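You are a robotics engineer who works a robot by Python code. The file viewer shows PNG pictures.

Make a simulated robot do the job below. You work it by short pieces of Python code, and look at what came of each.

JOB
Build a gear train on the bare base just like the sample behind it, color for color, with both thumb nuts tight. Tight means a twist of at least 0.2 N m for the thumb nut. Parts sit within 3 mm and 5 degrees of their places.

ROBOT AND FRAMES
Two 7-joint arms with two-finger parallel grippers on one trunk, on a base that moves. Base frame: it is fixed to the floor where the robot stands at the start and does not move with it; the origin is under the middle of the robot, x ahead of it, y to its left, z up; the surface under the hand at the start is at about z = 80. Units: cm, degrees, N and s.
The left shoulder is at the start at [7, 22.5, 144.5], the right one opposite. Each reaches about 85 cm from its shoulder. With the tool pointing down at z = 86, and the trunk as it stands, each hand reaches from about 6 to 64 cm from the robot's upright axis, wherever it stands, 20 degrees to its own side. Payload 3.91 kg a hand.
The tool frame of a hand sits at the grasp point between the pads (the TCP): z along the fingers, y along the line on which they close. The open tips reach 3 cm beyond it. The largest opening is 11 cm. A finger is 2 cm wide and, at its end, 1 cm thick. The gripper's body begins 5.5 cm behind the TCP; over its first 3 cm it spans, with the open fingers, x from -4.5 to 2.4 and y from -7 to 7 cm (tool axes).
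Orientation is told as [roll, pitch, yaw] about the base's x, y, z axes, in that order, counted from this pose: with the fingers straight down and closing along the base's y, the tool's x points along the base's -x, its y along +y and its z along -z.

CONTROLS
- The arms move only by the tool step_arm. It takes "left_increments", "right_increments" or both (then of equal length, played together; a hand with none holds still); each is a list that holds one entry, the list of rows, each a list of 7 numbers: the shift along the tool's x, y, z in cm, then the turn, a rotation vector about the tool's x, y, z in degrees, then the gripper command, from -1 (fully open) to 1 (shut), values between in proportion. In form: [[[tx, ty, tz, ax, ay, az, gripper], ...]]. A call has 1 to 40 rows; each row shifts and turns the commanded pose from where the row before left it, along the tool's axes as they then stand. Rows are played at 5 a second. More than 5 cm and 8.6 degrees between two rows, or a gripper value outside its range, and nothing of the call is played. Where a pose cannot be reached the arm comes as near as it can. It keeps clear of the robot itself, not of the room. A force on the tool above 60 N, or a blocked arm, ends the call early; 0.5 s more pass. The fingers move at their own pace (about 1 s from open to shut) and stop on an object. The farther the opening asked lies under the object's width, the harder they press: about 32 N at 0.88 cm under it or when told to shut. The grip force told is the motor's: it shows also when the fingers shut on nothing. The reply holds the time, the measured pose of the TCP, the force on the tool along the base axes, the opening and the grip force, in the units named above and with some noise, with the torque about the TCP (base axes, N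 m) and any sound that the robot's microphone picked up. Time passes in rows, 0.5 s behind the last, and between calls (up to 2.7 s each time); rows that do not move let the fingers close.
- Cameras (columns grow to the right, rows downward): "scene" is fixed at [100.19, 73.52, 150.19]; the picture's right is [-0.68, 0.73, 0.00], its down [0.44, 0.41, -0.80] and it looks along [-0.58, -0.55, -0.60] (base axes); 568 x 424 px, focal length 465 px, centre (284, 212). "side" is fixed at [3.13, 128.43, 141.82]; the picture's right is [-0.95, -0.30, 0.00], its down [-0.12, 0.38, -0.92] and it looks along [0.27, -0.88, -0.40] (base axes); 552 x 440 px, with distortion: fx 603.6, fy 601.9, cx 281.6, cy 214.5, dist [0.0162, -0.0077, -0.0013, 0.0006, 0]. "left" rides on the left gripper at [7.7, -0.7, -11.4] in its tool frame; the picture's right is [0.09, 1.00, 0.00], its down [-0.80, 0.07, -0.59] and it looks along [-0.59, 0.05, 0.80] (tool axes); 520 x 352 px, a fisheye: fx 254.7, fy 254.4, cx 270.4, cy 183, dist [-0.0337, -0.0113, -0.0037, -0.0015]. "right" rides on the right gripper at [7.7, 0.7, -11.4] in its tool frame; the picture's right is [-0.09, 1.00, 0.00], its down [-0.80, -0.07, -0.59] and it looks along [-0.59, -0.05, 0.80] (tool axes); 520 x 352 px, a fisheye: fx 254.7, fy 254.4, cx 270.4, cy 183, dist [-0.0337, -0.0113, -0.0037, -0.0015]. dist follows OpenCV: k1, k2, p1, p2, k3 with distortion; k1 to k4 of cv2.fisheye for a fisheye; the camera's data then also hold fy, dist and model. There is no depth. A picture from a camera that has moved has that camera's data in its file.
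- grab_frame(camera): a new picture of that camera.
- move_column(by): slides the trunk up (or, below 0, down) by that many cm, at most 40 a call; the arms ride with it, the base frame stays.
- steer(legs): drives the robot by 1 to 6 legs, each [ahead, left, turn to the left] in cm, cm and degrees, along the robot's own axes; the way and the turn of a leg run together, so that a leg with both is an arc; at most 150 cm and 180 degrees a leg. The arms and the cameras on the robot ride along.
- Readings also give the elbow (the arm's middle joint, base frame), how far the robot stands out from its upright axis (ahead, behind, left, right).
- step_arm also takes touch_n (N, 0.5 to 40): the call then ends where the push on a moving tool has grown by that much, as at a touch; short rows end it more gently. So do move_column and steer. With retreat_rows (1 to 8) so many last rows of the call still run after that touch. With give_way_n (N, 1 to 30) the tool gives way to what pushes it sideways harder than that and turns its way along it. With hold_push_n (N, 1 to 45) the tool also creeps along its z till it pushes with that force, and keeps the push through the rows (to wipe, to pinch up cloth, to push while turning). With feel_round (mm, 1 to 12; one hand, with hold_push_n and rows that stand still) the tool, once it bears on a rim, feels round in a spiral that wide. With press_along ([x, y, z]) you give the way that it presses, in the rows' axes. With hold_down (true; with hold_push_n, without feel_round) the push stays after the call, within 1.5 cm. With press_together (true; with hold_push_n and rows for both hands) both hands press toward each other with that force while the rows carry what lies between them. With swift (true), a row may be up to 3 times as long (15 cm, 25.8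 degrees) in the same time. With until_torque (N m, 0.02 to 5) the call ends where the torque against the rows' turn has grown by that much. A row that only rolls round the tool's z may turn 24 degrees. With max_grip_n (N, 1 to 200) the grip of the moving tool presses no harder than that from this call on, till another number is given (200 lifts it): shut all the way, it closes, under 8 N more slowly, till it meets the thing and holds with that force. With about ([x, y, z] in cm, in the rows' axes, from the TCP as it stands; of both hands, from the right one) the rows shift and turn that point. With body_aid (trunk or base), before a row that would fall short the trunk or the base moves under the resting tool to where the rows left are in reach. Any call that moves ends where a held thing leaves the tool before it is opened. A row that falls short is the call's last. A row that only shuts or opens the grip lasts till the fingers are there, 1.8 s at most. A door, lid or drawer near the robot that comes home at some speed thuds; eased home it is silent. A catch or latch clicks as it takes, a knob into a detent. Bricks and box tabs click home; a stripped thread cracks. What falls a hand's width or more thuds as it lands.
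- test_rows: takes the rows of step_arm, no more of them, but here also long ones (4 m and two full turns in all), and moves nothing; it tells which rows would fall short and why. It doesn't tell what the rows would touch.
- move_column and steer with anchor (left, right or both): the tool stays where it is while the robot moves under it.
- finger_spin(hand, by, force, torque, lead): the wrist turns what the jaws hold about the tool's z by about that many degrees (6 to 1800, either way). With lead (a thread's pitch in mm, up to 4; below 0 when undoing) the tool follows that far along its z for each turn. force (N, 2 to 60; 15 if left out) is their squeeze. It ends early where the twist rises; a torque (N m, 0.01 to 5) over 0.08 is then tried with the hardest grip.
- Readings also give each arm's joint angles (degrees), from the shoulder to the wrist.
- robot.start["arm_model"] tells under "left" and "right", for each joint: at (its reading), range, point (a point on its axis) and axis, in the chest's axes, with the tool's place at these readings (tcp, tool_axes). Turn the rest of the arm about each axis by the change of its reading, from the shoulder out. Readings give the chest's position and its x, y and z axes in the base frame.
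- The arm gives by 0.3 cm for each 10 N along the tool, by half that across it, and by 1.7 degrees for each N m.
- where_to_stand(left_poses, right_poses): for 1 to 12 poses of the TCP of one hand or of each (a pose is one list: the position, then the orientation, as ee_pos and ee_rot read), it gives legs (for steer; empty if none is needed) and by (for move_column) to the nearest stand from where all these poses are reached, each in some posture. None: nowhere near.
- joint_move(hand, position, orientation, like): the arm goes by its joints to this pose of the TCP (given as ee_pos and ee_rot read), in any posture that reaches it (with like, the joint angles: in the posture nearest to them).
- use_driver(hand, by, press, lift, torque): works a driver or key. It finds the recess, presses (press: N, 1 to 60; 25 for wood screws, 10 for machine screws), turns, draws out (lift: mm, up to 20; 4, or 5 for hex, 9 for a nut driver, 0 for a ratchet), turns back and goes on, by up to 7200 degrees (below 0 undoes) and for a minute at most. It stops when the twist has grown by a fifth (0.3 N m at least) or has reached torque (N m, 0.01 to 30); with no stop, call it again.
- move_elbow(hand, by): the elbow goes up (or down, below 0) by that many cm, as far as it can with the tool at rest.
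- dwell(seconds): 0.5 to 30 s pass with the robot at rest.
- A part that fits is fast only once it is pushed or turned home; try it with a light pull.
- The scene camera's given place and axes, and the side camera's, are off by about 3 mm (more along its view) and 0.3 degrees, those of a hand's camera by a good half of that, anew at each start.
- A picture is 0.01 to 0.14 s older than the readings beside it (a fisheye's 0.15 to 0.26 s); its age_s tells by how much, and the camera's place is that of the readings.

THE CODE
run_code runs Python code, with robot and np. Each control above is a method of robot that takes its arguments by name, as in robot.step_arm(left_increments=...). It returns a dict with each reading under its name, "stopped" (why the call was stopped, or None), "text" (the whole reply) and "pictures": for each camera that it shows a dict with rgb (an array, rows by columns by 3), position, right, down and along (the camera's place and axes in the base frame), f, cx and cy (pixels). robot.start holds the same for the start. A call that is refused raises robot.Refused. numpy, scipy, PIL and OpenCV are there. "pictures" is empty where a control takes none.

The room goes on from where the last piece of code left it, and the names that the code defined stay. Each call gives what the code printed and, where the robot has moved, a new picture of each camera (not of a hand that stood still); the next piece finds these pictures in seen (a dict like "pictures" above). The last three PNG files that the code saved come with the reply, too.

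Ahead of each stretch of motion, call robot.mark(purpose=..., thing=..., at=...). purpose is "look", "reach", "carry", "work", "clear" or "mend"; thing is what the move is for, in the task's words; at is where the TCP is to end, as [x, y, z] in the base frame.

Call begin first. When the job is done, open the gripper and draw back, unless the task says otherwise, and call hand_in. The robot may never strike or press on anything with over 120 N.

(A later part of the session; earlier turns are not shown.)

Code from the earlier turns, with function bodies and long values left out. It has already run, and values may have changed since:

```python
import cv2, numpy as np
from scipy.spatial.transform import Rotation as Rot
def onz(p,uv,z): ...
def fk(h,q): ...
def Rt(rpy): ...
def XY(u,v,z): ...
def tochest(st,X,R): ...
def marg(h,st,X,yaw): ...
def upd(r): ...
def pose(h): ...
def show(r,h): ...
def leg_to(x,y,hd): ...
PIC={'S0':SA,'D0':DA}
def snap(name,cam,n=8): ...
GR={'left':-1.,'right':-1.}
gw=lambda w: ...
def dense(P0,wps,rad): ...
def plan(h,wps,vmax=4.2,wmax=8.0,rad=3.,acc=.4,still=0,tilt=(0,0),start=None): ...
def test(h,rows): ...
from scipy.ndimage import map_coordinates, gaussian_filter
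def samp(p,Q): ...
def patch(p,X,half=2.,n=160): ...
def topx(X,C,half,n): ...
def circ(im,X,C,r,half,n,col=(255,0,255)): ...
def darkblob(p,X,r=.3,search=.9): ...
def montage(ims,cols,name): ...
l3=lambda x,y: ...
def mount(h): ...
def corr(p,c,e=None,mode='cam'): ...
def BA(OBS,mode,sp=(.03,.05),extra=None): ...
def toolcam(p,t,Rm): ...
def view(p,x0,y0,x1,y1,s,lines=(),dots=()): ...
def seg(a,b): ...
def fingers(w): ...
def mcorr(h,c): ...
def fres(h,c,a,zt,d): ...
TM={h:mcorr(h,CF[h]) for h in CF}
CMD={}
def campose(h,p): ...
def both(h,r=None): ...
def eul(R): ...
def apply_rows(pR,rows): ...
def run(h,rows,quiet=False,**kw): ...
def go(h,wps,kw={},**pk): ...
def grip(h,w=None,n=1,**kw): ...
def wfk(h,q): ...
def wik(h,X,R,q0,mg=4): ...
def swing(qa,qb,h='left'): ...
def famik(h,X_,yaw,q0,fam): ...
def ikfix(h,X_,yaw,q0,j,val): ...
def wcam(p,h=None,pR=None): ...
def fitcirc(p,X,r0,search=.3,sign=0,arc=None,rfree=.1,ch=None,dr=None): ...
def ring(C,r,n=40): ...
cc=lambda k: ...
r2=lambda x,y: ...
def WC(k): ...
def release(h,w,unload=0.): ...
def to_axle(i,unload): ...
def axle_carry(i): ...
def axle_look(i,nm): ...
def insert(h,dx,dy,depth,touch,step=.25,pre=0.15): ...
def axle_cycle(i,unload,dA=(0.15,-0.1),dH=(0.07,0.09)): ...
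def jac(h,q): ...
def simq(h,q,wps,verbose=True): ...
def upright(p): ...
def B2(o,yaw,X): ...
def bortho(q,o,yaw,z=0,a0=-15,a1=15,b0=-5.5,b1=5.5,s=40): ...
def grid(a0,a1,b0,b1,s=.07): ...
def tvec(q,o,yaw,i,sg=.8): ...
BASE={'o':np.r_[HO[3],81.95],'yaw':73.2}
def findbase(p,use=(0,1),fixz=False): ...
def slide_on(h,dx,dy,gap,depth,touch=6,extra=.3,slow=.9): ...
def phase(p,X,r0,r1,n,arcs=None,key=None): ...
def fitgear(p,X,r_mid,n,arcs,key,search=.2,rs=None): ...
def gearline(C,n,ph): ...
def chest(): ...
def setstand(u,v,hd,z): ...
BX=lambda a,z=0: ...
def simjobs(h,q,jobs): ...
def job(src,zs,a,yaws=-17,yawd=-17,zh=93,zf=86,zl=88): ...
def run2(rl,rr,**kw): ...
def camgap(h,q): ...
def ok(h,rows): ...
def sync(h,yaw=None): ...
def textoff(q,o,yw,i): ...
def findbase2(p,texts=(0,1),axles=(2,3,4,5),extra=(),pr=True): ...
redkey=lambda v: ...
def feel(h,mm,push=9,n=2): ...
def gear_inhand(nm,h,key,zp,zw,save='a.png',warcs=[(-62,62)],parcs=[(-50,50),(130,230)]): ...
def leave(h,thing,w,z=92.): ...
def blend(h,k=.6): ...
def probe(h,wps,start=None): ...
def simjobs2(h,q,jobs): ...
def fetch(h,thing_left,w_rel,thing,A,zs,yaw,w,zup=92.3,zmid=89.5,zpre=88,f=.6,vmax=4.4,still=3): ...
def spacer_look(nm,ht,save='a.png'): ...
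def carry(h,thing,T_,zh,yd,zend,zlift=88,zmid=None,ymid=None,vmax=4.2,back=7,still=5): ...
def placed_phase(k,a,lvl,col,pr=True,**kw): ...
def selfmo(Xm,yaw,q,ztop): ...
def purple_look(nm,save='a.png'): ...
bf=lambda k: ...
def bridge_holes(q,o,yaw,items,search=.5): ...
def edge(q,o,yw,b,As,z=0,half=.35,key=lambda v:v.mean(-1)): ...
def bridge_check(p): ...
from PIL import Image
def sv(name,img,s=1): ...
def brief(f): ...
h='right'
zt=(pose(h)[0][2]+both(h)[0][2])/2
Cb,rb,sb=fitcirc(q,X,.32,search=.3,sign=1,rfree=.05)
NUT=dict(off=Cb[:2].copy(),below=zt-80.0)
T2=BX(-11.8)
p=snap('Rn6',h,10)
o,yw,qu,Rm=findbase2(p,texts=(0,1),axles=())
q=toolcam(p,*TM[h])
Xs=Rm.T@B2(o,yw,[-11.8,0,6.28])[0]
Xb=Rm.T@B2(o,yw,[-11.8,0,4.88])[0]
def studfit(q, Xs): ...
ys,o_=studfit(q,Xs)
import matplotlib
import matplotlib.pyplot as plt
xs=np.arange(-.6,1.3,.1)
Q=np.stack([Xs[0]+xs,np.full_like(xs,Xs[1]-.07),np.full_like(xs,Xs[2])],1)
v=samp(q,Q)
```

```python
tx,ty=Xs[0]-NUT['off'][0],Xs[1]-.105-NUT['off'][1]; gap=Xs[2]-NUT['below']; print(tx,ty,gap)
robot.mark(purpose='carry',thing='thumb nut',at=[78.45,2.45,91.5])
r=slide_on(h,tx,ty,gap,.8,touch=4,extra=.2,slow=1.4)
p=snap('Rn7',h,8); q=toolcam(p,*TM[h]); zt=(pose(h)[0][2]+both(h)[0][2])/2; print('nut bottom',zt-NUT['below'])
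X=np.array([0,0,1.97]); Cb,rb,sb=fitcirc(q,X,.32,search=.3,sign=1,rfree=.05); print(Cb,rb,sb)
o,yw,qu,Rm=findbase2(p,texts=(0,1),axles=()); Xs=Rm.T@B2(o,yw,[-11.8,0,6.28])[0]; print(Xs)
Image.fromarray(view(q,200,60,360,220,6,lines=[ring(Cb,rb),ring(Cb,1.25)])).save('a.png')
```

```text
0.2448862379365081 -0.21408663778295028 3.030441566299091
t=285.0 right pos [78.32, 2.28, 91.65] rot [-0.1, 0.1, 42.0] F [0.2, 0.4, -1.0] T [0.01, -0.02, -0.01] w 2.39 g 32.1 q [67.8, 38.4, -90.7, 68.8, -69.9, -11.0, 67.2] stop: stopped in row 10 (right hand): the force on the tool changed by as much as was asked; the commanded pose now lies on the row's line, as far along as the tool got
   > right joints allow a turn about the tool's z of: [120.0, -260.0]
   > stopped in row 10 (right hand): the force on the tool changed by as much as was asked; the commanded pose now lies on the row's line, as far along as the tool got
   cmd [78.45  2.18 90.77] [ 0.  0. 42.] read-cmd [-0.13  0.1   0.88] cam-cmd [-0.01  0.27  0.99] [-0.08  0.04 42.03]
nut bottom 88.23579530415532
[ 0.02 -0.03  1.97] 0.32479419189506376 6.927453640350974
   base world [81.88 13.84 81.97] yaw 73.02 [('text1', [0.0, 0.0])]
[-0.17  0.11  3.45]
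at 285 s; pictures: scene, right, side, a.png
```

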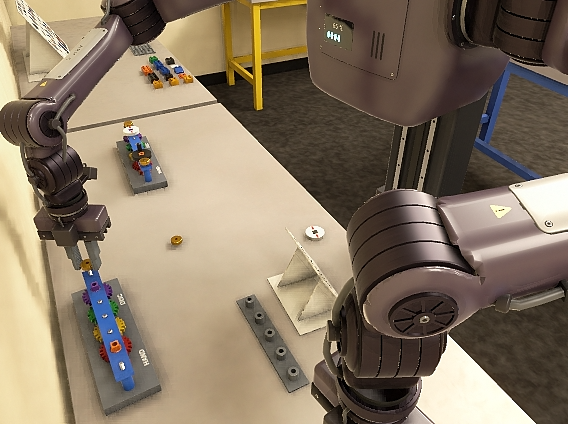

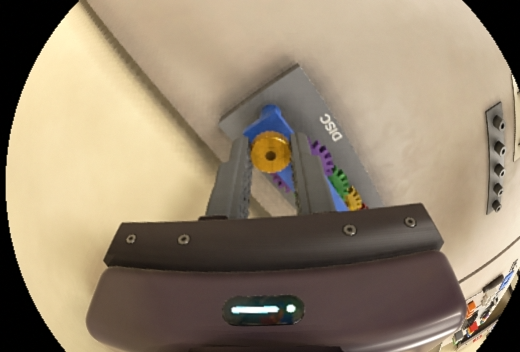

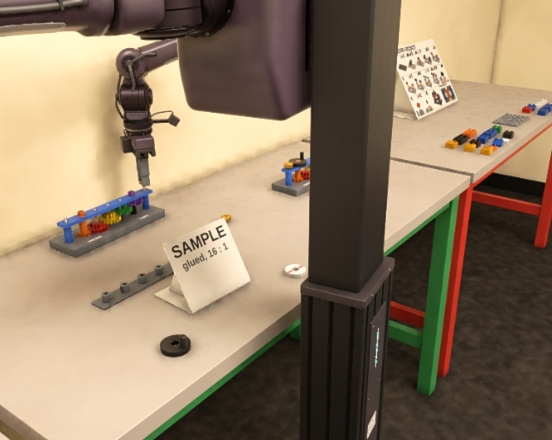

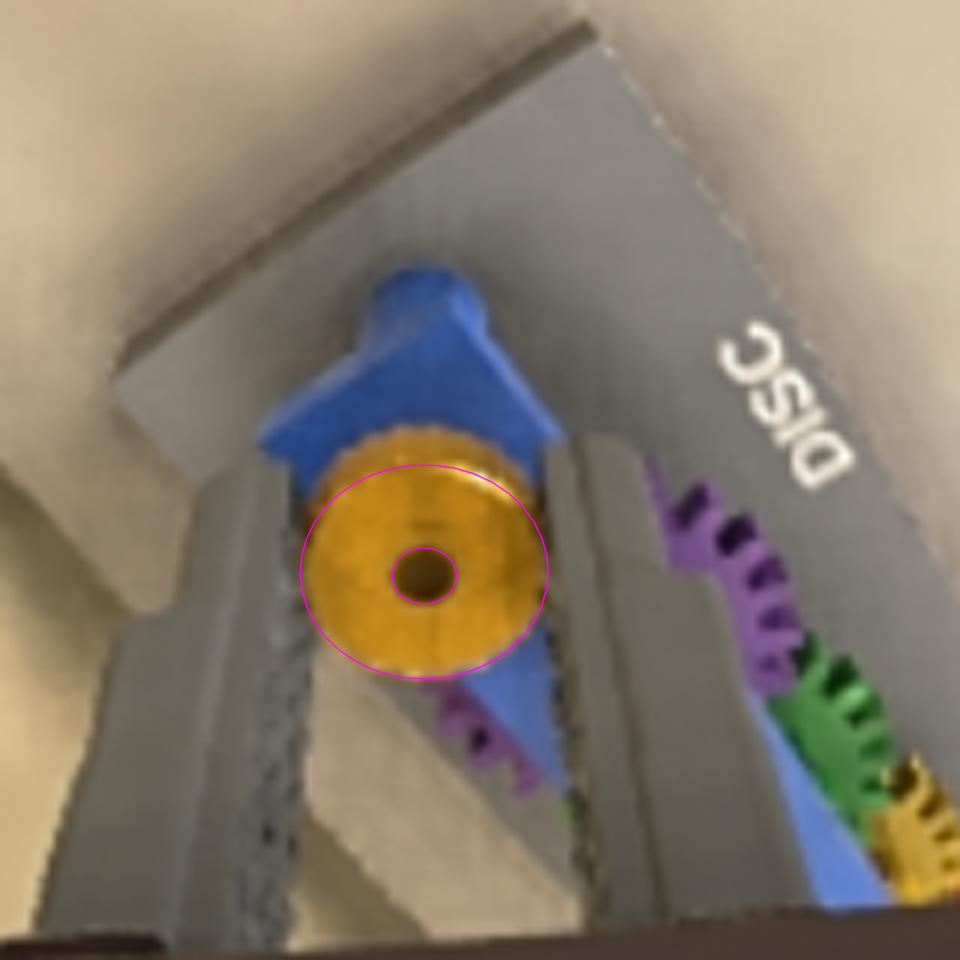

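```python
def bridge_edges(k,zt,sgn=-1,segs=None,pr=True):
    p=PIC[k]; qu,Rm=upright(p); tc=(p['tcp']+campose('right',p)[0])/2; o=BASE['o']-tc; o[2]=BASE['o'][2]-zt; yw=BASE['yaw']
    key=lambda v:v[...,2]-v[...,0]
    out={}
    for nm,(kind,val,rng) in segs.items():
        ts=np.arange(-.6,.601,.01); res=[]
        for s in np.linspace(*rng,5):
            ss=s+np.linspace(-.08,.08,3); Aa,Bb=np.meshgrid(ss,val+ts)
            P=np.stack([Aa.ravel(),Bb.ravel(),np.full(Aa.size,4.88)],1) if kind=='b' else np.stack([Bb.ravel(),Aa.ravel(),np.full(Aa.size,4.88)],1)
            v=samp(qu,B2(o,yw,P).reshape(Aa.shape+(3,))); v=(key(v) if nm!='end' else v@np.array([.3,.59,.11])).mean(1)
            g=np.abs(np.gradient(gaussian_filter(v,3))); res.append(val+ts[g.argmax()])
        out[nm]=np.round(res,2)
    if pr: print(k,out)
    return o,qu,Rm,out
def bortho2(k,zt,a0,a1,b0,b1,z,s=120):
    p=PIC[k]; qu,Rm=upright(p); tc=(p['tcp']+campose(p['cam'],p)[0])/2; o=BASE['o']-tc; o[2]=BASE['o'][2]-zt; yw=BASE['yaw']
    Aa,Bb=np.meshgrid(np.arange(a0,a1,1/s),np.arange(b1,b0,-1/s))
    im=np.clip(samp(qu,B2(o,yw,np.stack([Aa.ravel(),Bb.ravel(),np.full(Aa.size,z)],1)).reshape(Aa.shape+(3,))),0,255).astype(np.uint8).copy()
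    for a in np.arange(np.ceil(a0*2)/2,a1,.5): cv2.line(im,(int((a-a0)*s),0),(int((a-a0)*s),12 if a%1 else 30),(255,255,255),1)
    for b in np.arange(np.ceil(b0*2)/2,b1,.5): cv2.line(im,(0,int((b1-b)*s)),(12 if b%1 else 30,int((b1-b)*s)),(255,255,255),1)
    tcp=Rot.from_euler('z',-yw,degrees=True).apply(-o+Rm@np.array([*NUT['off'],3.47]))
    cv2.circle(im,(int((tcp[0]-a0)*s),int((b1-tcp[1])*s)),int(.3*s),(255,0,255),1,cv2.LINE_AA); print(k,'nut axis at a,b',tcp[:2])
    return im
Image.fromarray(np.hstack([bortho2('Rn6',94.75,-15,-10,-2.5,2.5,4.88),bortho2('Rn7',91.70,-15,-10,-2.5,2.5,4.88)])).save('a.png')
```

```text
Rn6 nut axis at a,b [-11.64   0.01]
Rn7 nut axis at a,b [-12.     0.05]
at 285 s; pictures: a.png
```

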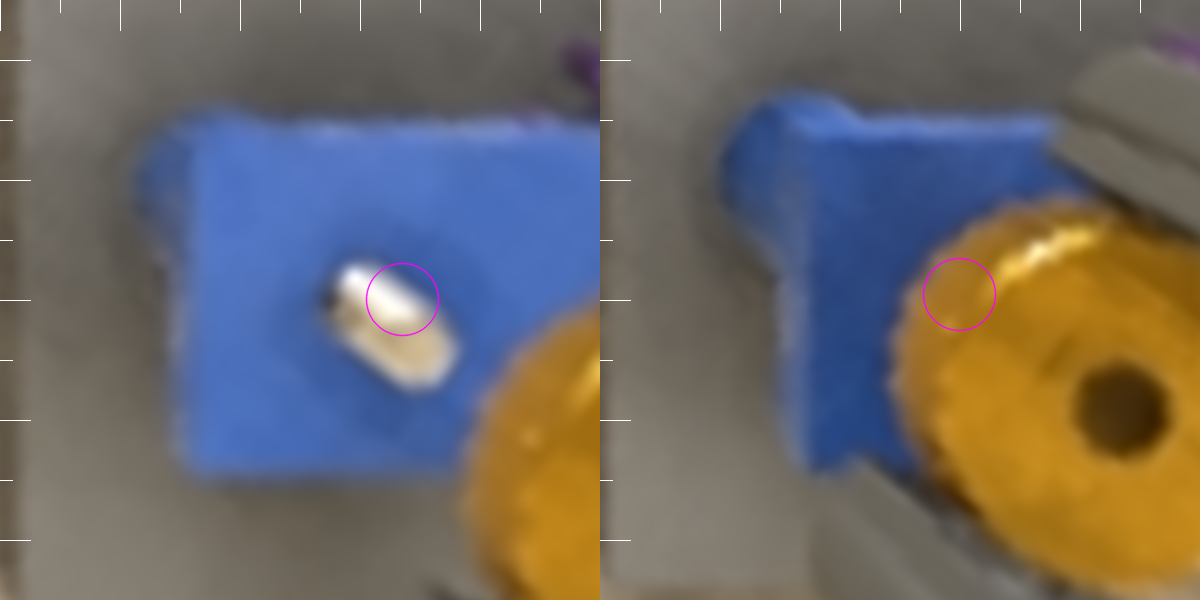

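```python
dW=Rot.from_euler('z',BASE['yaw'],degrees=True).apply([.17,-.04,0]); dT=CMD[h][1].T@dW; print(dT)
robot.mark(purpose='carry',thing='thumb nut',at=[78.45,2.5,91.4])
g=GR[h]
rows=[[dT[0]/2,dT[1]/2,0,0,0,0,g]]*2+[[0,0,0,0,0,0,g]]+[[0,0,.1,0,0,0,g]]*8
c0=CMD[h]
r=run(h,[[float(x) for x in r_] for r_ in rows],touch_n=5)
p=snap('Rn8',h,8); q=toolcam(p,*TM[h]); zt=(pose(h)[0][2]+both(h)[0][2])/2; print('nut bottom',zt-NUT['below'])
o,yw,qu,Rm=findbase2(p,texts=(0,1),axles=()); Xs=Rm.T@B2(o,yw,[-11.8,0,6.28])[0]; print(Xs)
Image.fromarray(np.hstack([bortho2('Rn7',91.70,-15,-10,-2.5,2.5,4.88),bortho2('Rn8',zt,-15,-10,-2.5,2.5,4.88)])).save('a.png')
```

```text
[-0.17  0.05 -0.  ]
t=287.5 right pos [78.59, 2.41, 90.94] rot [-0.1, 0.1, 42.0] F [-0.6, 0.0, -1.4] T [0.01, 0.02, 0.01] w 2.39 g 31.5 q [67.1, 37.5, -90.9, 67.2, -68.9, -11.0, 66.5] stop: None
   > right joints allow a turn about the tool's z of: [120.0, -260.0]
   cmd [78.53  2.33 90.9 ] [ 0.  0. 42.] read-cmd [0.06 0.08 0.04] cam-cmd [ 0.12  0.13 -0.11] [-0.13  0.17 42.04]
nut bottom 87.39725734304328
   base world [81.92 13.71 81.97] yaw 73.02 [('text1', [-0.0, 0.0])]
[0.11 0.1  2.62]
Rn7 nut axis at a,b [-12.     0.05]
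Rn8 nut axis at a,b [-11.87  -0.17]
at 288 s; pictures: scene, right, side, a.png
```

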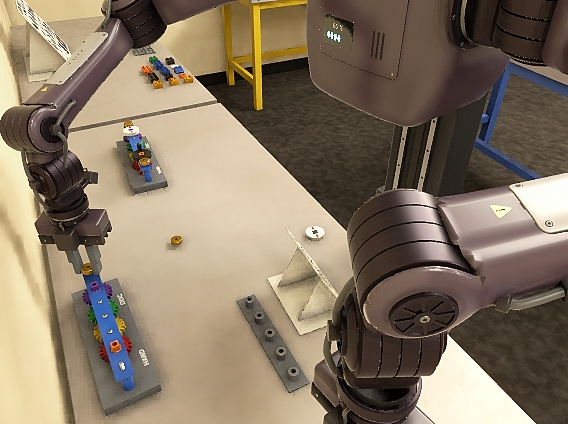

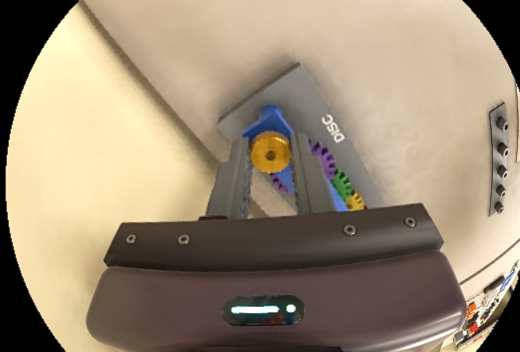

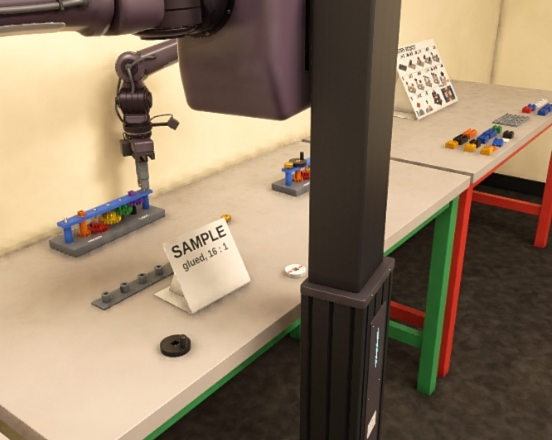

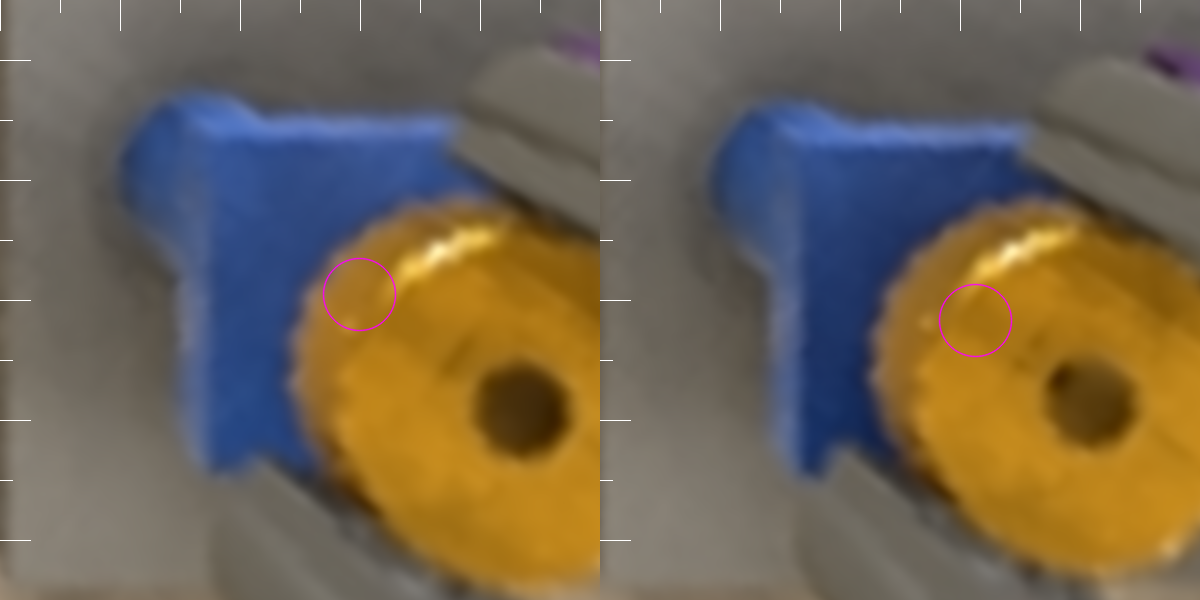

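```python
robot.mark(purpose='carry',thing='thumb nut',at=[78.55,2.4,90.6])
r=run(h,[[0,0,.1,0,0,0,1.]]*7,touch_n=4)
zt=(pose(h)[0][2]+both(h)[0][2])/2; print('nut bottom',zt-NUT['below'])
p=snap('Rn9',h,8); q=toolcam(p,*TM[h])
o,yw,qu,Rm=findbase2(p,texts=(0,1),axles=()); Xs=Rm.T@B2(o,yw,[-11.8,0,6.28])[0]; print(Xs)
Cb,rb,sb=fitcirc(q,[0,0,1.97],.32,search=.3,sign=1,rfree=.05); print(Cb,rb,sb)
Image.fromarray(view(q,200,60,360,220,6)).save('a.png')
```

```text
t=288.8 right pos [78.58, 2.49, 90.75] rot [-0.1, 0.2, 42.0] F [-0.1, -0.7, -0.9] T [0.0, 0.0, 0.01] w 2.39 g 32.6 q [67.0, 37.4, -90.9, 67.1, -68.8, -11.1, 66.5] stop: stopped in row 4 (right hand): the force on the tool changed by as much as was asked; the commanded pose now lies on the row's line, as far along as the tool got
   > right joints allow a turn about the tool's z of: [120.0, -260.0]
   > stopped in row 4 (right hand): the force on the tool changed by as much as was asked; the commanded pose now lies on the row's line, as far along as the tool got
   cmd [78.53  2.33 90.2 ] [ 0.  0. 42.] read-cmd [0.05 0.16 0.55] cam-cmd [-0.    0.23  0.5 ] [-0.02  0.13 42.  ]
nut bottom 87.25922091247709
   base world [81.93 13.88 81.97] yaw 73.02 [('text1', [0.0, 0.0])]
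[0.01 0.1  2.48]
[ 0.04 -0.03  1.97] 0.3191280939534261 6.096742606012359
at 289 s; pictures: scene, side, a.png
```

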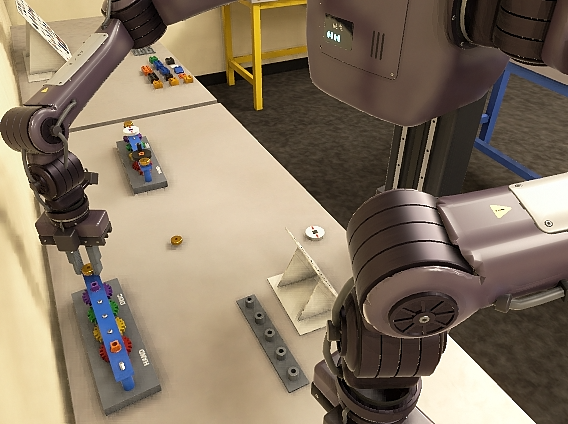

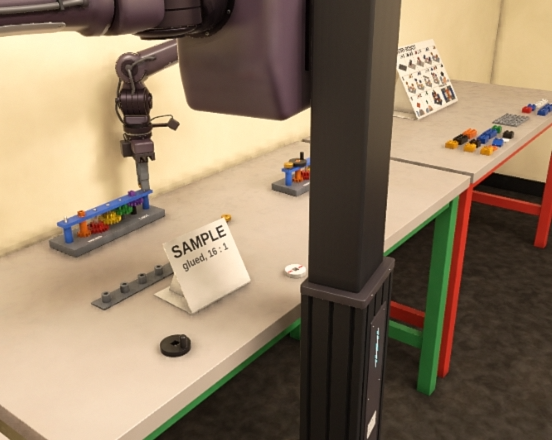

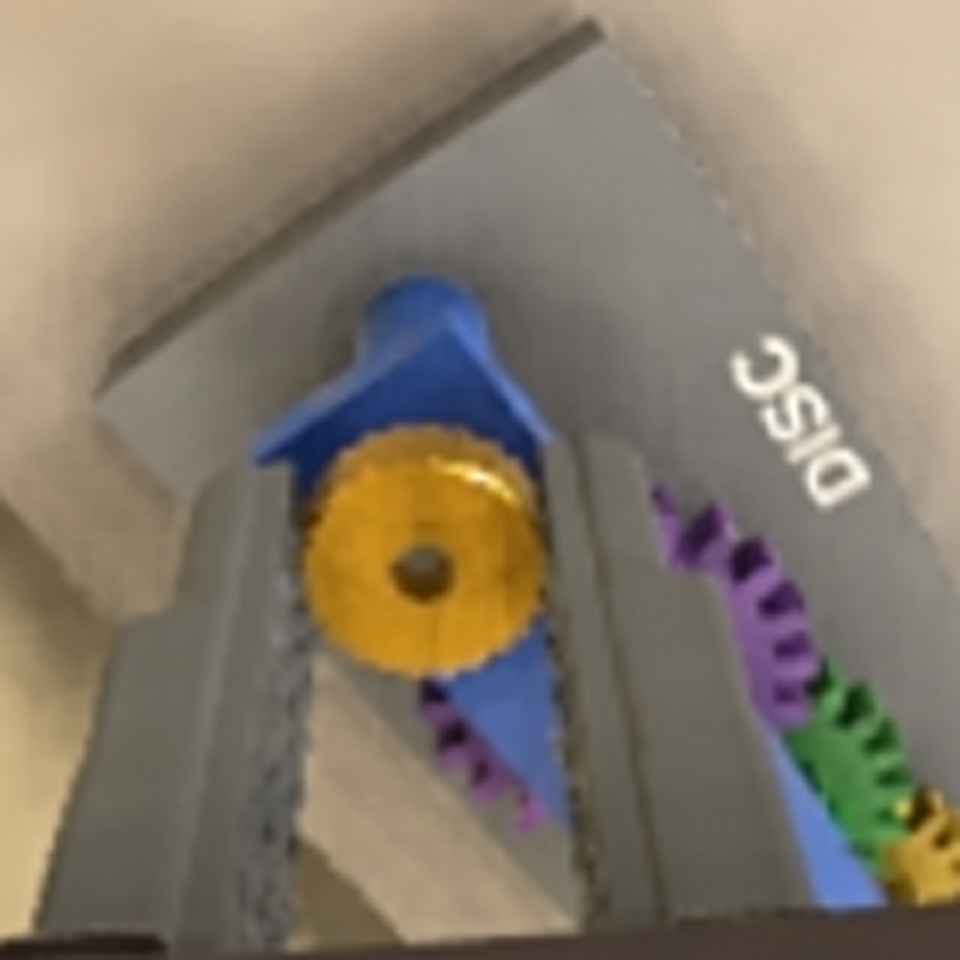

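```python
robot.mark(purpose='work',thing='thumb nut',at=[78.55,2.5,90.35])
r=upd(robot.finger_spin(hand='right',by=360,force=15,lead=1.0)); show(r,h); print(sync(h))
p=snap('Rn10',h,8); q=toolcam(p,*TM[h])
o,yw,qu,Rm=findbase2(p,texts=(0,1),axles=()); 
Image.fromarray(view(q,200,60,360,220,6)).save('a.png')
```

```text
t=315.1 right pos [78.5, 2.38, 90.66] rot [-0.1, 0.0, 41.7] F [0.3, 0.1, -0.1] T [0.02, 0.02, -0.02] w 3.79 g 0.1 q [55.4, 36.4, -69.0, 64.5, -76.1, -24.0, 58.9] stop: None
   > fingers rolled: 360.0
   > strokes: 4
(array([78.48,  2.44, 90.72]), array([-0.1 ,  0.01, 41.71]))
   base world [81.89 13.87 81.97] yaw 73.02 [('text1', [0.0, -0.0])]
at 315 s; pictures: scene, right, side, a.png
```

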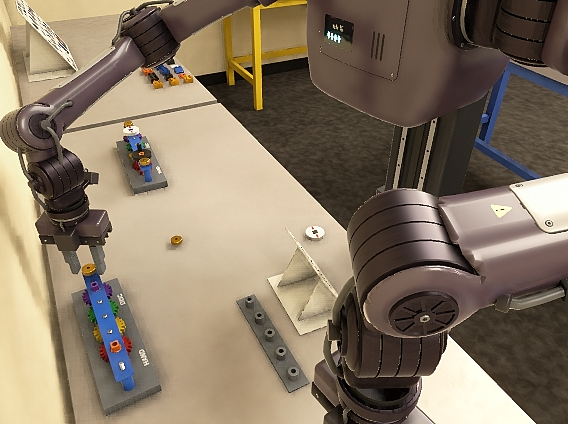

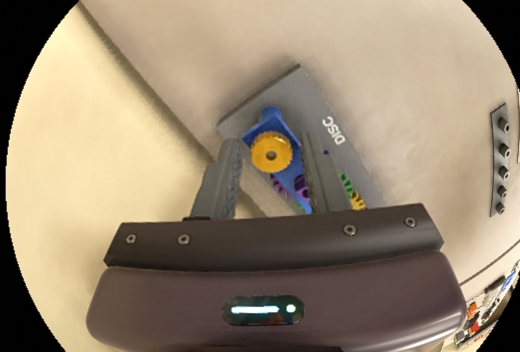

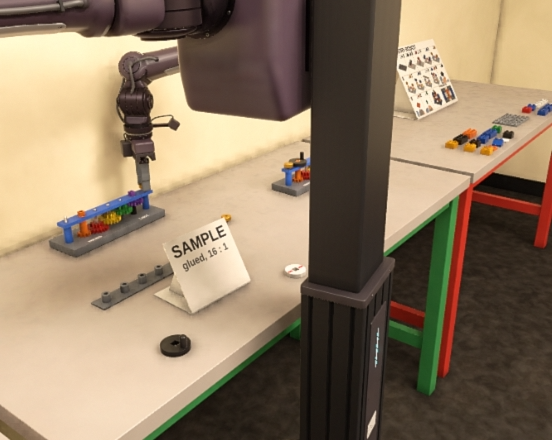

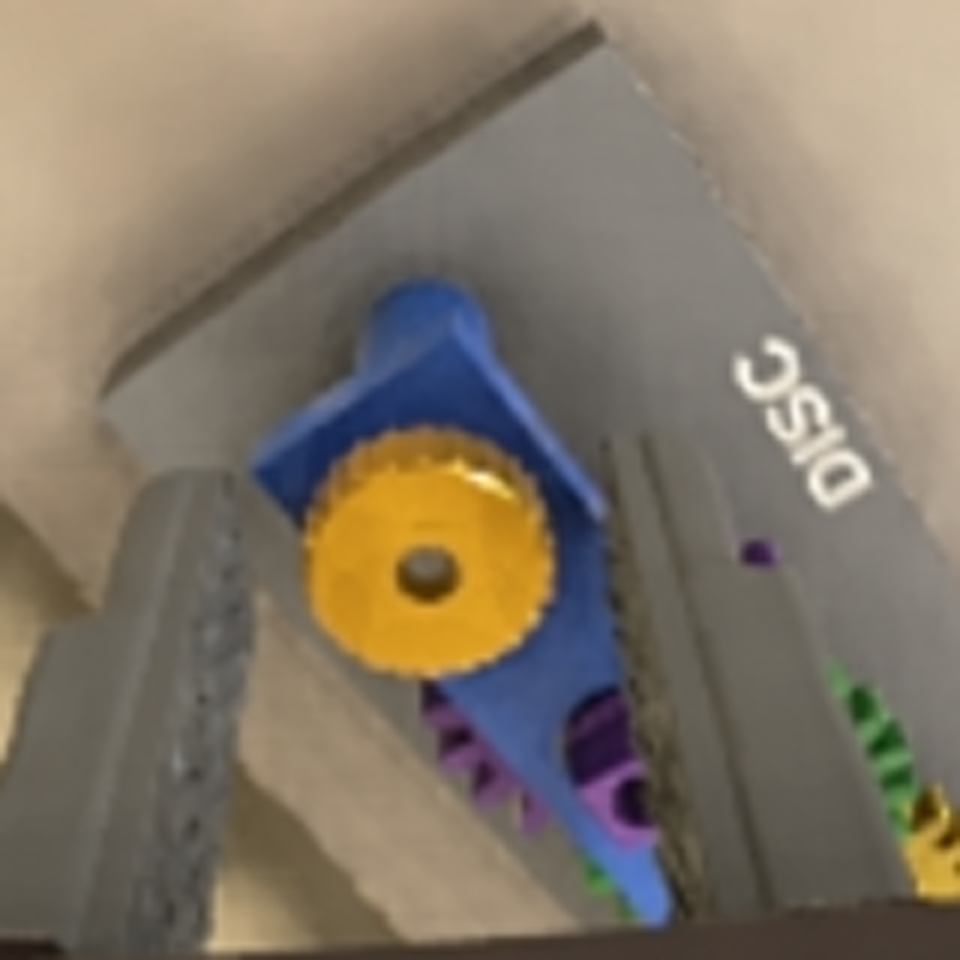

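```python
robot.mark(purpose='work',thing='thumb nut',at=[78.5,2.45,90.35])
r=upd(robot.finger_spin(hand='right',by=1440,force=15,lead=1.0)); show(r,h); print(sync(h))
p=snap('Rn11',h,8); q=toolcam(p,*TM[h])
o,yw,qu,Rm=findbase2(p,texts=(0,1),axles=()); 
Image.fromarray(view(q,200,60,360,220,6)).save('a.png')
```

```text
t=374.7 right pos [78.46, 2.4, 90.71] rot [-0.3, -0.7, -59.1] F [-0.6, 0.3, 0.8] T [0.02, -0.02, -0.04] w 3.79 g 0.1 q [41.4, 29.2, -38.6, 61.1, -84.2, -46.3, 149.6] stop: None
   > fingers rolled: 1000.0
   > strokes: 7
(array([78.54,  2.35, 90.73]), array([ -0.28,  -0.76, -59.07]))
   base world [81.93 13.7  81.97] yaw 73.02 [('text1', [-0.0, 0.0])]
at 375 s; pictures: scene, right, side, a.png
```

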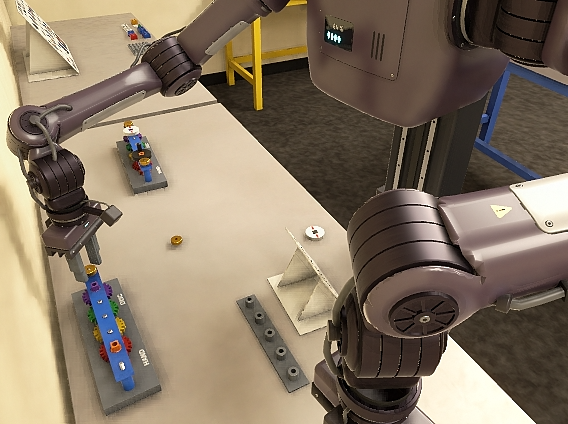

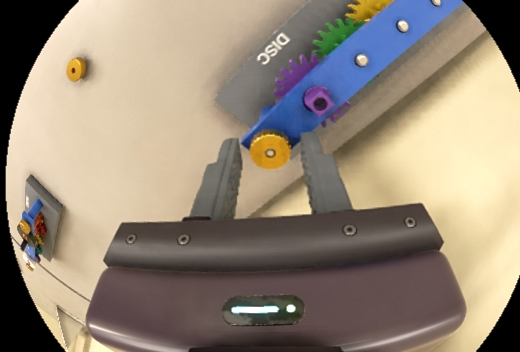

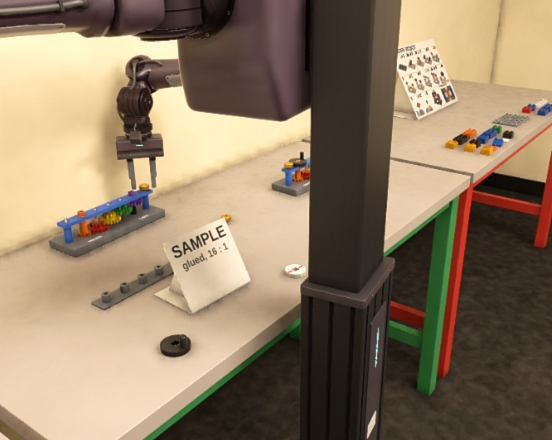

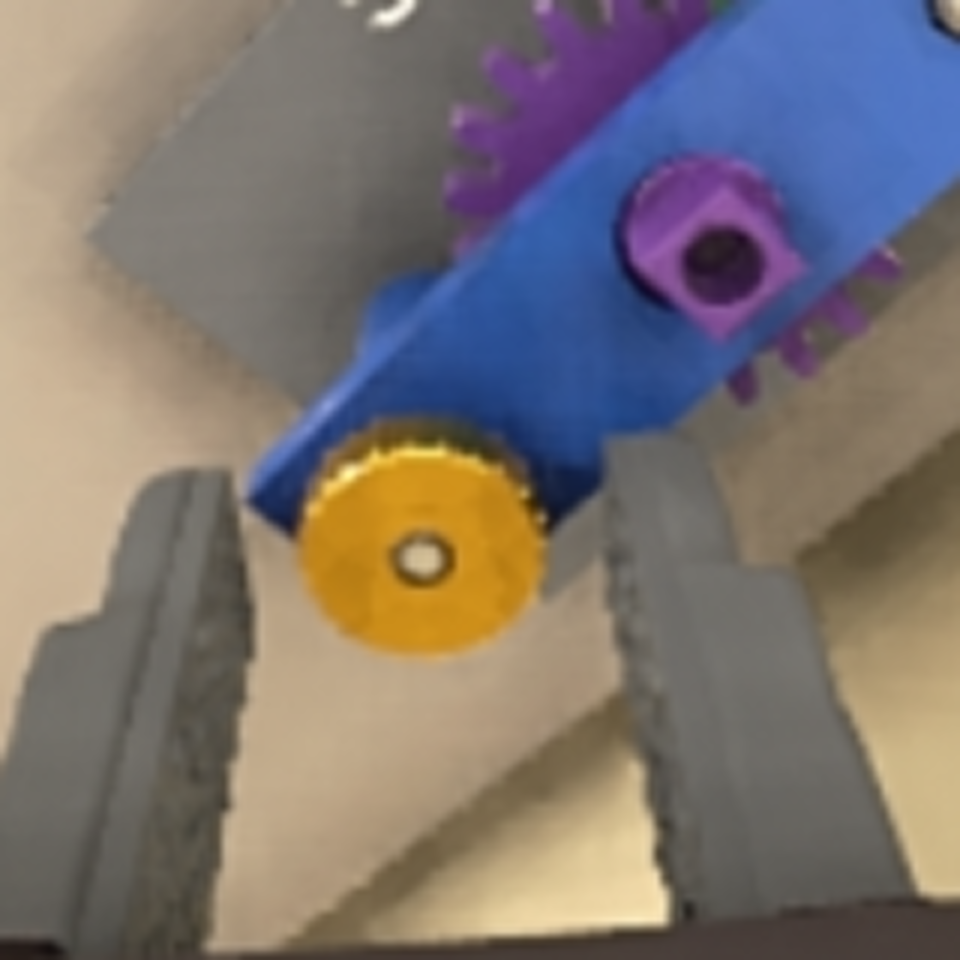

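```python
print(r['text']); print({k:v for k,v in r.items() if k not in('text','pictures') and not k.startswith('left')})
Cb,rb,sb=fitcirc(q,[0,0,2.35],1.25,search=.3,ch=[-1,0,1]); print(Cb,rb,sb)
Cb,rb,sb=fitcirc(q,[0,0,2.35],.34,search=.3,ch=[1,0,-1],rfree=.05); print(Cb,rb,sb)
print(Rm.T@B2(o,yw,[-11.8,0,6.38])[0])
```

```text
time_s: 374.7
left_ee_pos: [78.07, 63.12, 102.84]
left_ee_rot: [-0.1, -0.2, -9.4]
left_wrist_force: [-0.1, 0.4, -0.3]
left_mean force: [-0.12, -0.14, 0.01]
left_wrist_torque: [0.04, 0.04, 0.0]
left_width: 2.76
left_finger_force: 0.1
left_joint angles: [87.3, 69.2, -101.8, 105.5, -76.0, -4.9, 125.6]
left_elbow: [57.05, 82.36, 136.65]
right_ee_pos: [78.46, 2.4, 90.71]
right_ee_rot: [-0.3, -0.7, -59.1]
right_wrist_force: [-0.6, 0.3, 0.8]
right_mean force: [-0.06, -0.25, -0.14]
right_wrist_torque: [0.02, -0.02, -0.04]
right_width: 3.79
right_finger_force: 0.1
right_joint angles: [41.4, 29.2, -38.6, 61.1, -84.2, -46.3, 149.6]
right_elbow: [49.57, -3.17, 118.42]
trunk travel left (down, up): [-87.0, 7.0]
robot x, y, heading: [29.63, 36.01, -9.4]
stands out: [59.2, 26.5, 56.9, 43.7]
chest position: [30.48, 36.26, 137.37]
chest axes: [[0.9867, -0.1626, -0.0041], [0.1626, 0.9867, -0.0006], [0.0041, -0.0001, 1.0]]
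fingers rolled: 1000.0
strokes: 7
{'stopped': None, 'time_s': 374.7, 'right_ee_pos': [78.46, 2.4, 90.71], 'right_ee_rot': [-0.3, -0.7, -59.1], 'right_wrist_force': [-0.6, 0.3, 0.8], 'right_mean force': [-0.06, -0.25, -0.14], 'right_wrist_torque': [0.02, -0.02, -0.04], 'right_width': 3.79, 'right_finger_force': 0.1, 'right_joint angles': [41.4, 29.2, -38.6, 61.1, -84.2, -46.3, 149.6], 'right_elbow': [49.57, -3.17, 118.42], 'trunk travel left (down, up)': [-87.0, 7.0], 'robot x, y, heading': [29.63, 36.01, -9.4], 'stands out': [59.2, 26.5, 56.9, 43.7], 'chest position': [30.48, 36.26, 137.37], 'chest axes': [[0.9867, -0.1626, -0.0041], [0.1626, 0.9867, -0.0006], [0.0041, -0.0001, 1.0]], 'fingers rolled': 1000.0, 'strokes': 7}
[ 0.06 -0.05  2.35] 1.2538592020195547 7.330165857840417
[ 0.01 -0.05  2.35] 0.31796941301932274 7.351133175824831
[ 0.12 -0.01  2.38]
at 375 s; pictures: none, as the robot has not moved
```

```python
def swing_back(h,deg,dz=0.,dxy=(0,0),w=3.4,level=True):
    """open hand rolls back (counter-clockwise from above) and shuts at the end"""
    p0,R0_=CMD[h]; y0=eul(R0_)[2]; g=gw(w); Rn=Rt([0,0,y0+7]) if level else R0_@Rot.from_euler('z',-7,degrees=True).as_matrix()
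    rows=[[dxy[0],dxy[1],dz,*np.degrees(Rot.from_matrix(R0_.T@Rn).as_rotvec()),g]]
    rest=deg-7; n=int(np.ceil(rest/17))+1; v=np.minimum(1,np.minimum(.35*np.arange(2,n+2),.35*np.arange(n,0,-1))); v=v/v.sum()*rest
    rows+=[[0,0,0,0,0,-a,g] for a in v]
    return [[float(x) for x in r_] for r_ in rows]
rows=swing_back(h,130,dz=.25,dxy=(.03,-.04))
print(np.round(rows,2)); print(test(h,rows+[[0,0,.001,0,0,8,1]]*16))
```

```text
[[  0.03  -0.04   0.25  -0.33   0.74  -7.     0.38]
 [  0.     0.     0.     0.     0.   -11.11   0.38]
 [  0.     0.     0.     0.     0.   -15.87   0.38]
 [  0.     0.     0.     0.     0.   -15.87   0.38]
 [  0.     0.     0.     0.     0.   -15.87   0.38]
 [  0.     0.     0.     0.     0.   -15.87   0.38]
 [  0.     0.     0.     0.     0.   -15.87   0.38]
 [  0.     0.     0.     0.     0.   -15.87   0.38]
 [  0.     0.     0.     0.     0.   -11.11   0.38]
 [  0.     0.     0.     0.     0.    -5.55   0.38]]
every row is in reach
at 375 s; pictures: scene, side
```

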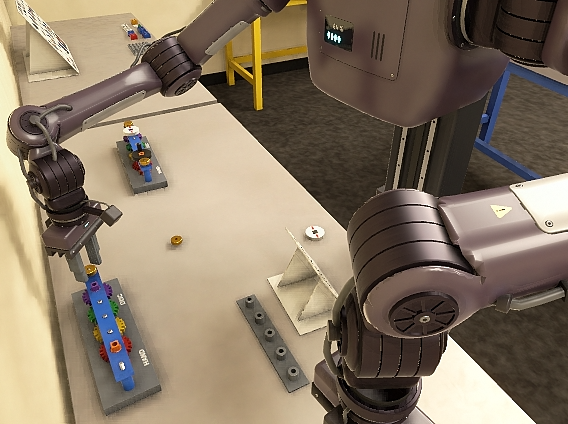

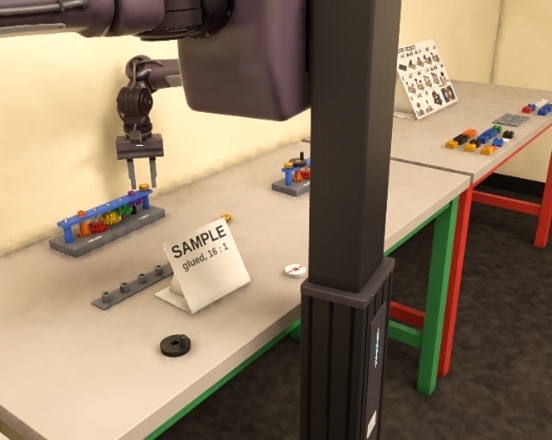

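```python
robot.mark(purpose='work',thing='thumb nut',at=[78.5,2.42,90.45])
rows=swing_back(h,125,dz=.25,level=False)
r=run(h,rows+[[0,0,0,0,0,0,gw(3.4)],[0,0,0,0,0,0,1.]]); sync(h)
```

```text
t=377.6 right pos [78.51, 2.47, 90.31] rot [-0.2, 0.6, 66.3] F [-2.3, 1.3, -0.1] T [0.04, -0.02, 0.02] w 2.32 g 32.5 q [51.0, 34.6, -60.8, 62.8, -78.2, -30.1, 31.2] stop: None
   > right joints allow a turn about the tool's z of: [150.0, -240.0]
   cmd [78.54  2.34 90.48] [-0.46  0.66 65.92] read-cmd [-0.03  0.13 -0.17] cam-cmd [-0.04  0.15 -0.15] [-0.18  0.48 66.34]
at 378 s; pictures: scene, right, side
```

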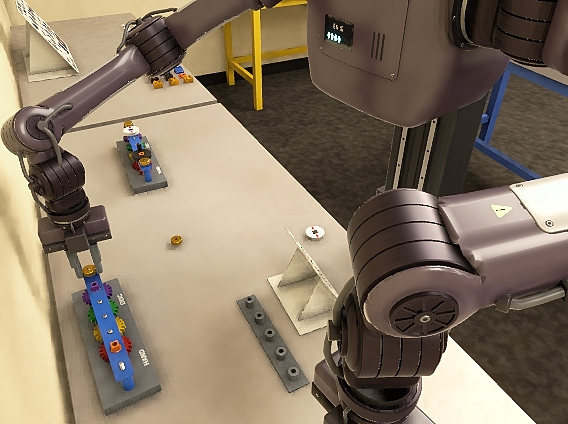

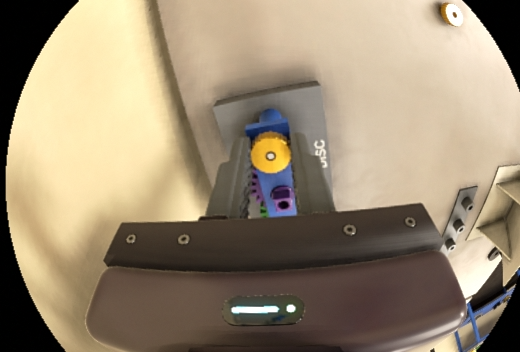

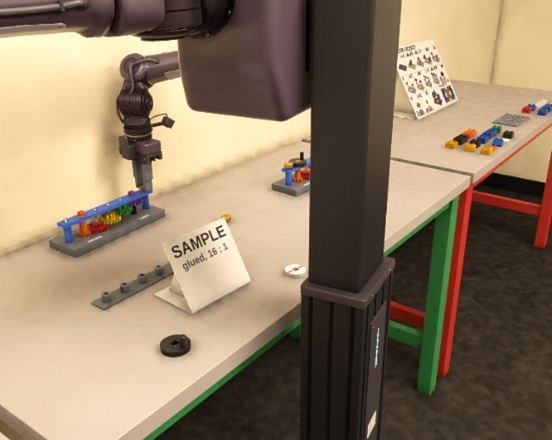

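```python
def tq(h,n=10):
    T=[];F=[]
    for _ in range(n):
        r=robot.grab_frame(camera='scene')
        if h+'_wrist_torque' in r: T.append(r[h+'_wrist_torque']); F.append(r[h+'_wrist_force'])
    return (np.mean(T,0),np.std(T,0),np.mean(F,0)) if T else None
print(tq(h))
r=run(h,[[0,0,.0011,0,0,4.,1.]]*30,until_torque=.15); sync(h)
print(tq(h))
p=snap('Rn12',h,6); o,yw,qu,Rm=findbase2(p,texts=(0,1),axles=())
```

```text
None
t=384.3 right pos [78.52, 2.48, 90.31] rot [-0.5, -0.1, -37.8] F [0.2, 0.7, -0.2] T [-0.01, 0.08, -0.14] w 2.34 g 31.9 q [42.4, 29.8, -41.2, 60.6, -83.1, -44.0, 128.5] stop: stopped in row 27 (right hand): the torque grew by the amount asked; the commanded pose is now the measured one
   > right joints allow a turn about the tool's z of: [40.0, -340.0]
   > stopped in row 27 (right hand): the torque grew by the amount asked; the commanded pose is now the measured one
   cmd [78.51  2.48 90.29] [ -0.37  -0.43 -53.68] read-cmd [0.01 0.   0.02] cam-cmd [ 0.04 -0.06  0.06] [ -0.47  -0.29 -37.99]
None
   base world [81.92 13.82 81.97] yaw 73.02 [('text1', [0.0, 0.0])]
at 384 s; pictures: scene, right, side
```

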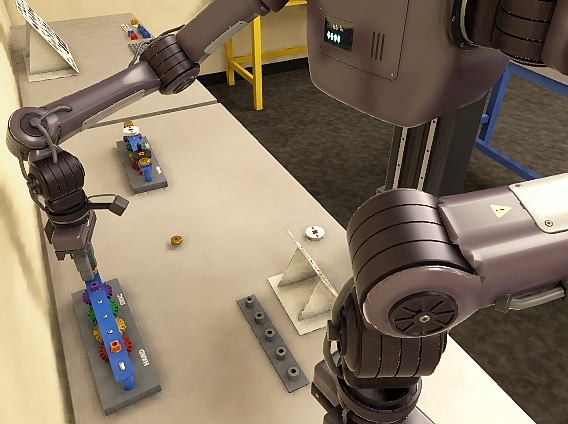

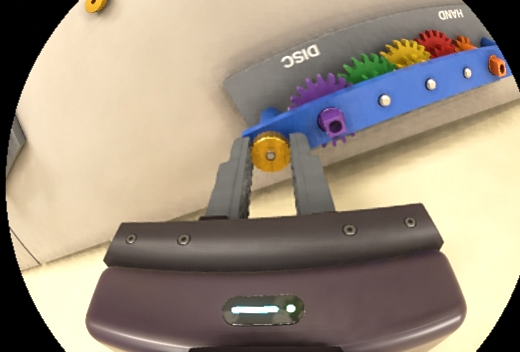

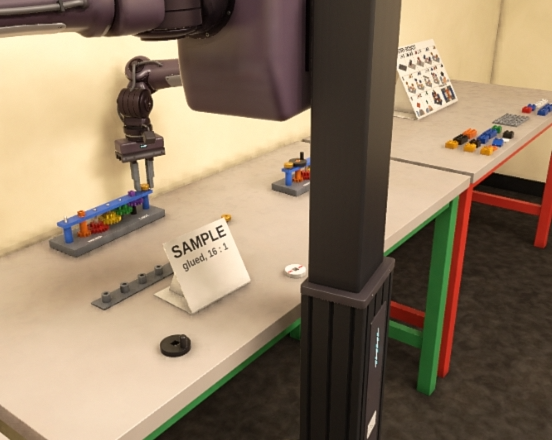

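```python
def baseshift(k0,k1):
    a=PIC[k0]['f32'].mean(-1).astype(np.float32); b=PIC[k1]['f32'].mean(-1).astype(np.float32); out=[]
    for (x0,y0,x1,y1) in [(130,345,165,400),(95,385,135,418),(112,288,134,312)]:
        t=a[y0:y1,x0:x1]; M=np.array([[1,0,x0],[0,1,y0]],np.float32)
        try:
            _,M=cv2.findTransformECC(t,b,M,cv2.MOTION_TRANSLATION,(3,100,1e-5),None,3); out.append((M[:,2]-[x0,y0]).round(2).tolist())
        except Exception as e: out.append(None)
    return out
snap('S4','scene',6); print(baseshift('S3','S4'))
r=run(h,[[0,0,.0003,0,0,1.,1.]]*14,until_torque=.17); sync(h)
snap('S5','scene',6); print(baseshift('S3','S5'))
```

```text
[[0.0, -0.03], [0.1, 0.01], [0.08, 0.06]]
t=385.3 right pos [78.52, 2.48, 90.31] rot [-0.5, -0.2, -38.5] F [0.1, -1.8, -0.2] T [-0.03, -0.01, -0.1] w 2.34 g 31.7 q [42.3, 29.8, -41.0, 60.6, -83.2, -44.1, 129.1] stop: stopped in row 3 (right hand): the torque grew by the amount asked; the commanded pose is now the measured one
   > right joints allow a turn about the tool's z of: [40.0, -340.0]
   > stopped in row 3 (right hand): the torque grew by the amount asked; the commanded pose is now the measured one
   cmd [78.53  2.45 90.33] [ -0.42  -0.31 -51.9 ] read-cmd [-0.01  0.03 -0.02] cam-cmd [ 0.13 -0.06  0.09] [ -0.52  -0.32 -38.45]
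[[-0.0, -0.01], [0.1, 0.02], [0.04, 0.04]]
at 385 s; pictures: scene, side
```

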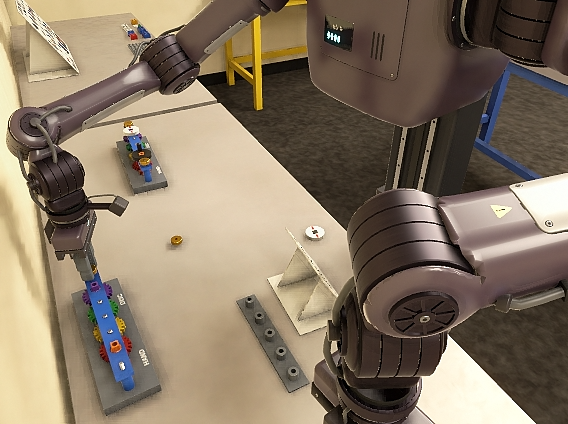

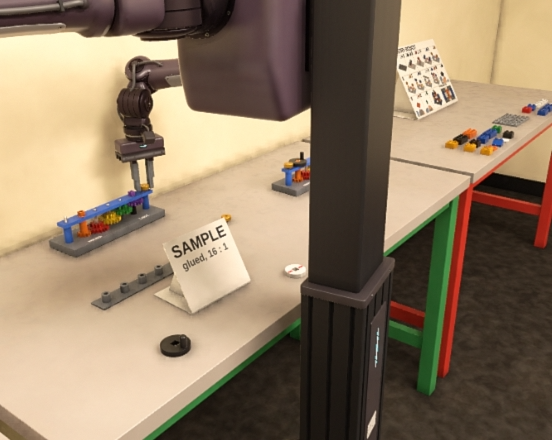

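```python
r=run(h,[[0,0,.0003,0,0,1.,1.]]*16,until_torque=.3); sync(h)
snap('S6','scene',6); print(baseshift('S3','S6'))
```

```text
t=390.9 right pos [78.49, 2.52, 90.31] rot [-0.5, -0.4, -50.0] F [-0.3, -1.4, 0.1] T [-0.06, 0.04, -0.05] w 2.35 g 31.6 q [41.4, 29.1, -39.0, 60.5, -83.7, -46.0, 140.2] stop: stopped in row 13 (right hand): the torque grew by the amount asked; the commanded pose is now the measured one
   > right joints allow a turn about the tool's z of: [30.0, -360.0]
   > stopped in row 13 (right hand): the torque grew by the amount asked; the commanded pose is now the measured one
   cmd [78.59  2.44 90.36] [ -0.42  -0.39 -54.47] read-cmd [-0.1   0.08 -0.05] cam-cmd [-0.12  0.07 -0.04] [ -0.58  -0.58 -50.07]
[[0.01, 0.02], [0.18, 0.1], [0.08, 0.04]]
at 391 s; pictures: scene, right, side
```

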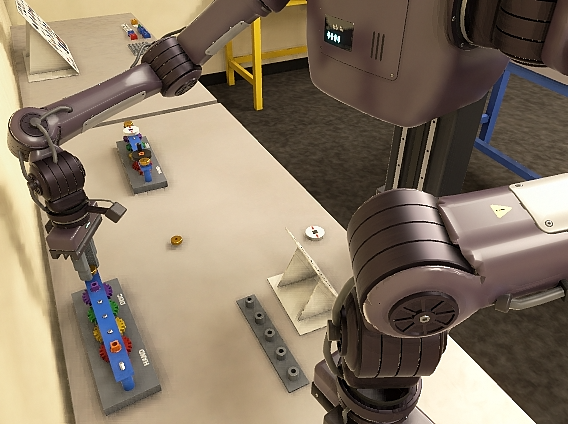

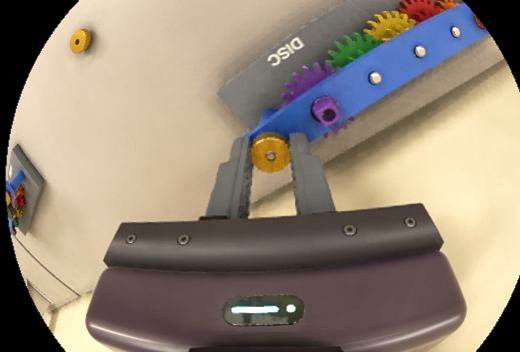

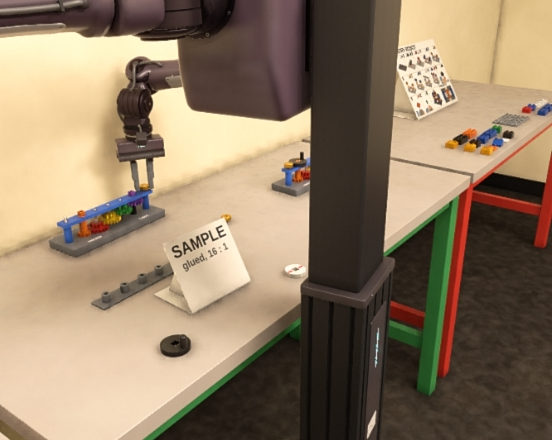

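```python
qw=WC('Rn11'); X=onz(qw,(77,68.5),81.5); Cw,rw,sw=fitcirc(qw,X,.32,search=.4,sign=1,rfree=.05); print(X,Cw,rw)
A=np.array([57.56,-0.27])*.5+Cw[:2]*.5
r=fetch(h,'thumb nut',3.8,'thumb nut',A,86.0,60,4.0,zup=93.5,zmid=92,zpre=88.5,f=.85,still=5)
p=snap('Rm1',h,8); q=toolcam(p,*TM[h])
zt=(pose(h)[0][2]+both(h)[0][2])/2
X=np.array([0,0,zt-81.5]); 
Cc,r_,s_=fitcirc(q,X,1.25,search=.5,ch=[-1,0,1]); print(Cc,r_,s_)
Cb,rb,sb=fitcirc(q,Cc,.32,search=.2,sign=1,rfree=.05); print(Cb,rb,sb)
Image.fromarray(view(q,200,100,360,260,6,lines=[ring(Cc,r_),ring(Cb,rb)])).save('a.png')
```

```text
[58.39 -0.04 81.5 ] [57.77 -0.33 81.5 ] 0.30078393568249484
t=396.6 right pos [57.59, -0.51, 86.12] rot [0.0, 0.0, 60.0] F [-0.2, -0.1, 0.1] T [-0.01, 0.0, 0.0] w 3.93 g 0.1 q [48.9, 68.0, -92.1, 104.3, -52.7, -23.4, 49.2] stop: None
   > right joints allow a turn about the tool's z of: [130.0, -230.0]
   cmd [57.66 -0.3  86.  ] [ 0.  0. 60.] read-cmd [-0.07 -0.21  0.12] cam-cmd [-0.06 -0.06  0.08] [-0.02  0.07 60.05]
[-0.13  0.15  4.6 ] 1.247677387566444 7.53793059250631
[-0.16  0.15  4.6 ] 0.31440808274985527 8.594085105785316
at 397 s; pictures: scene, right, side, a.png
```

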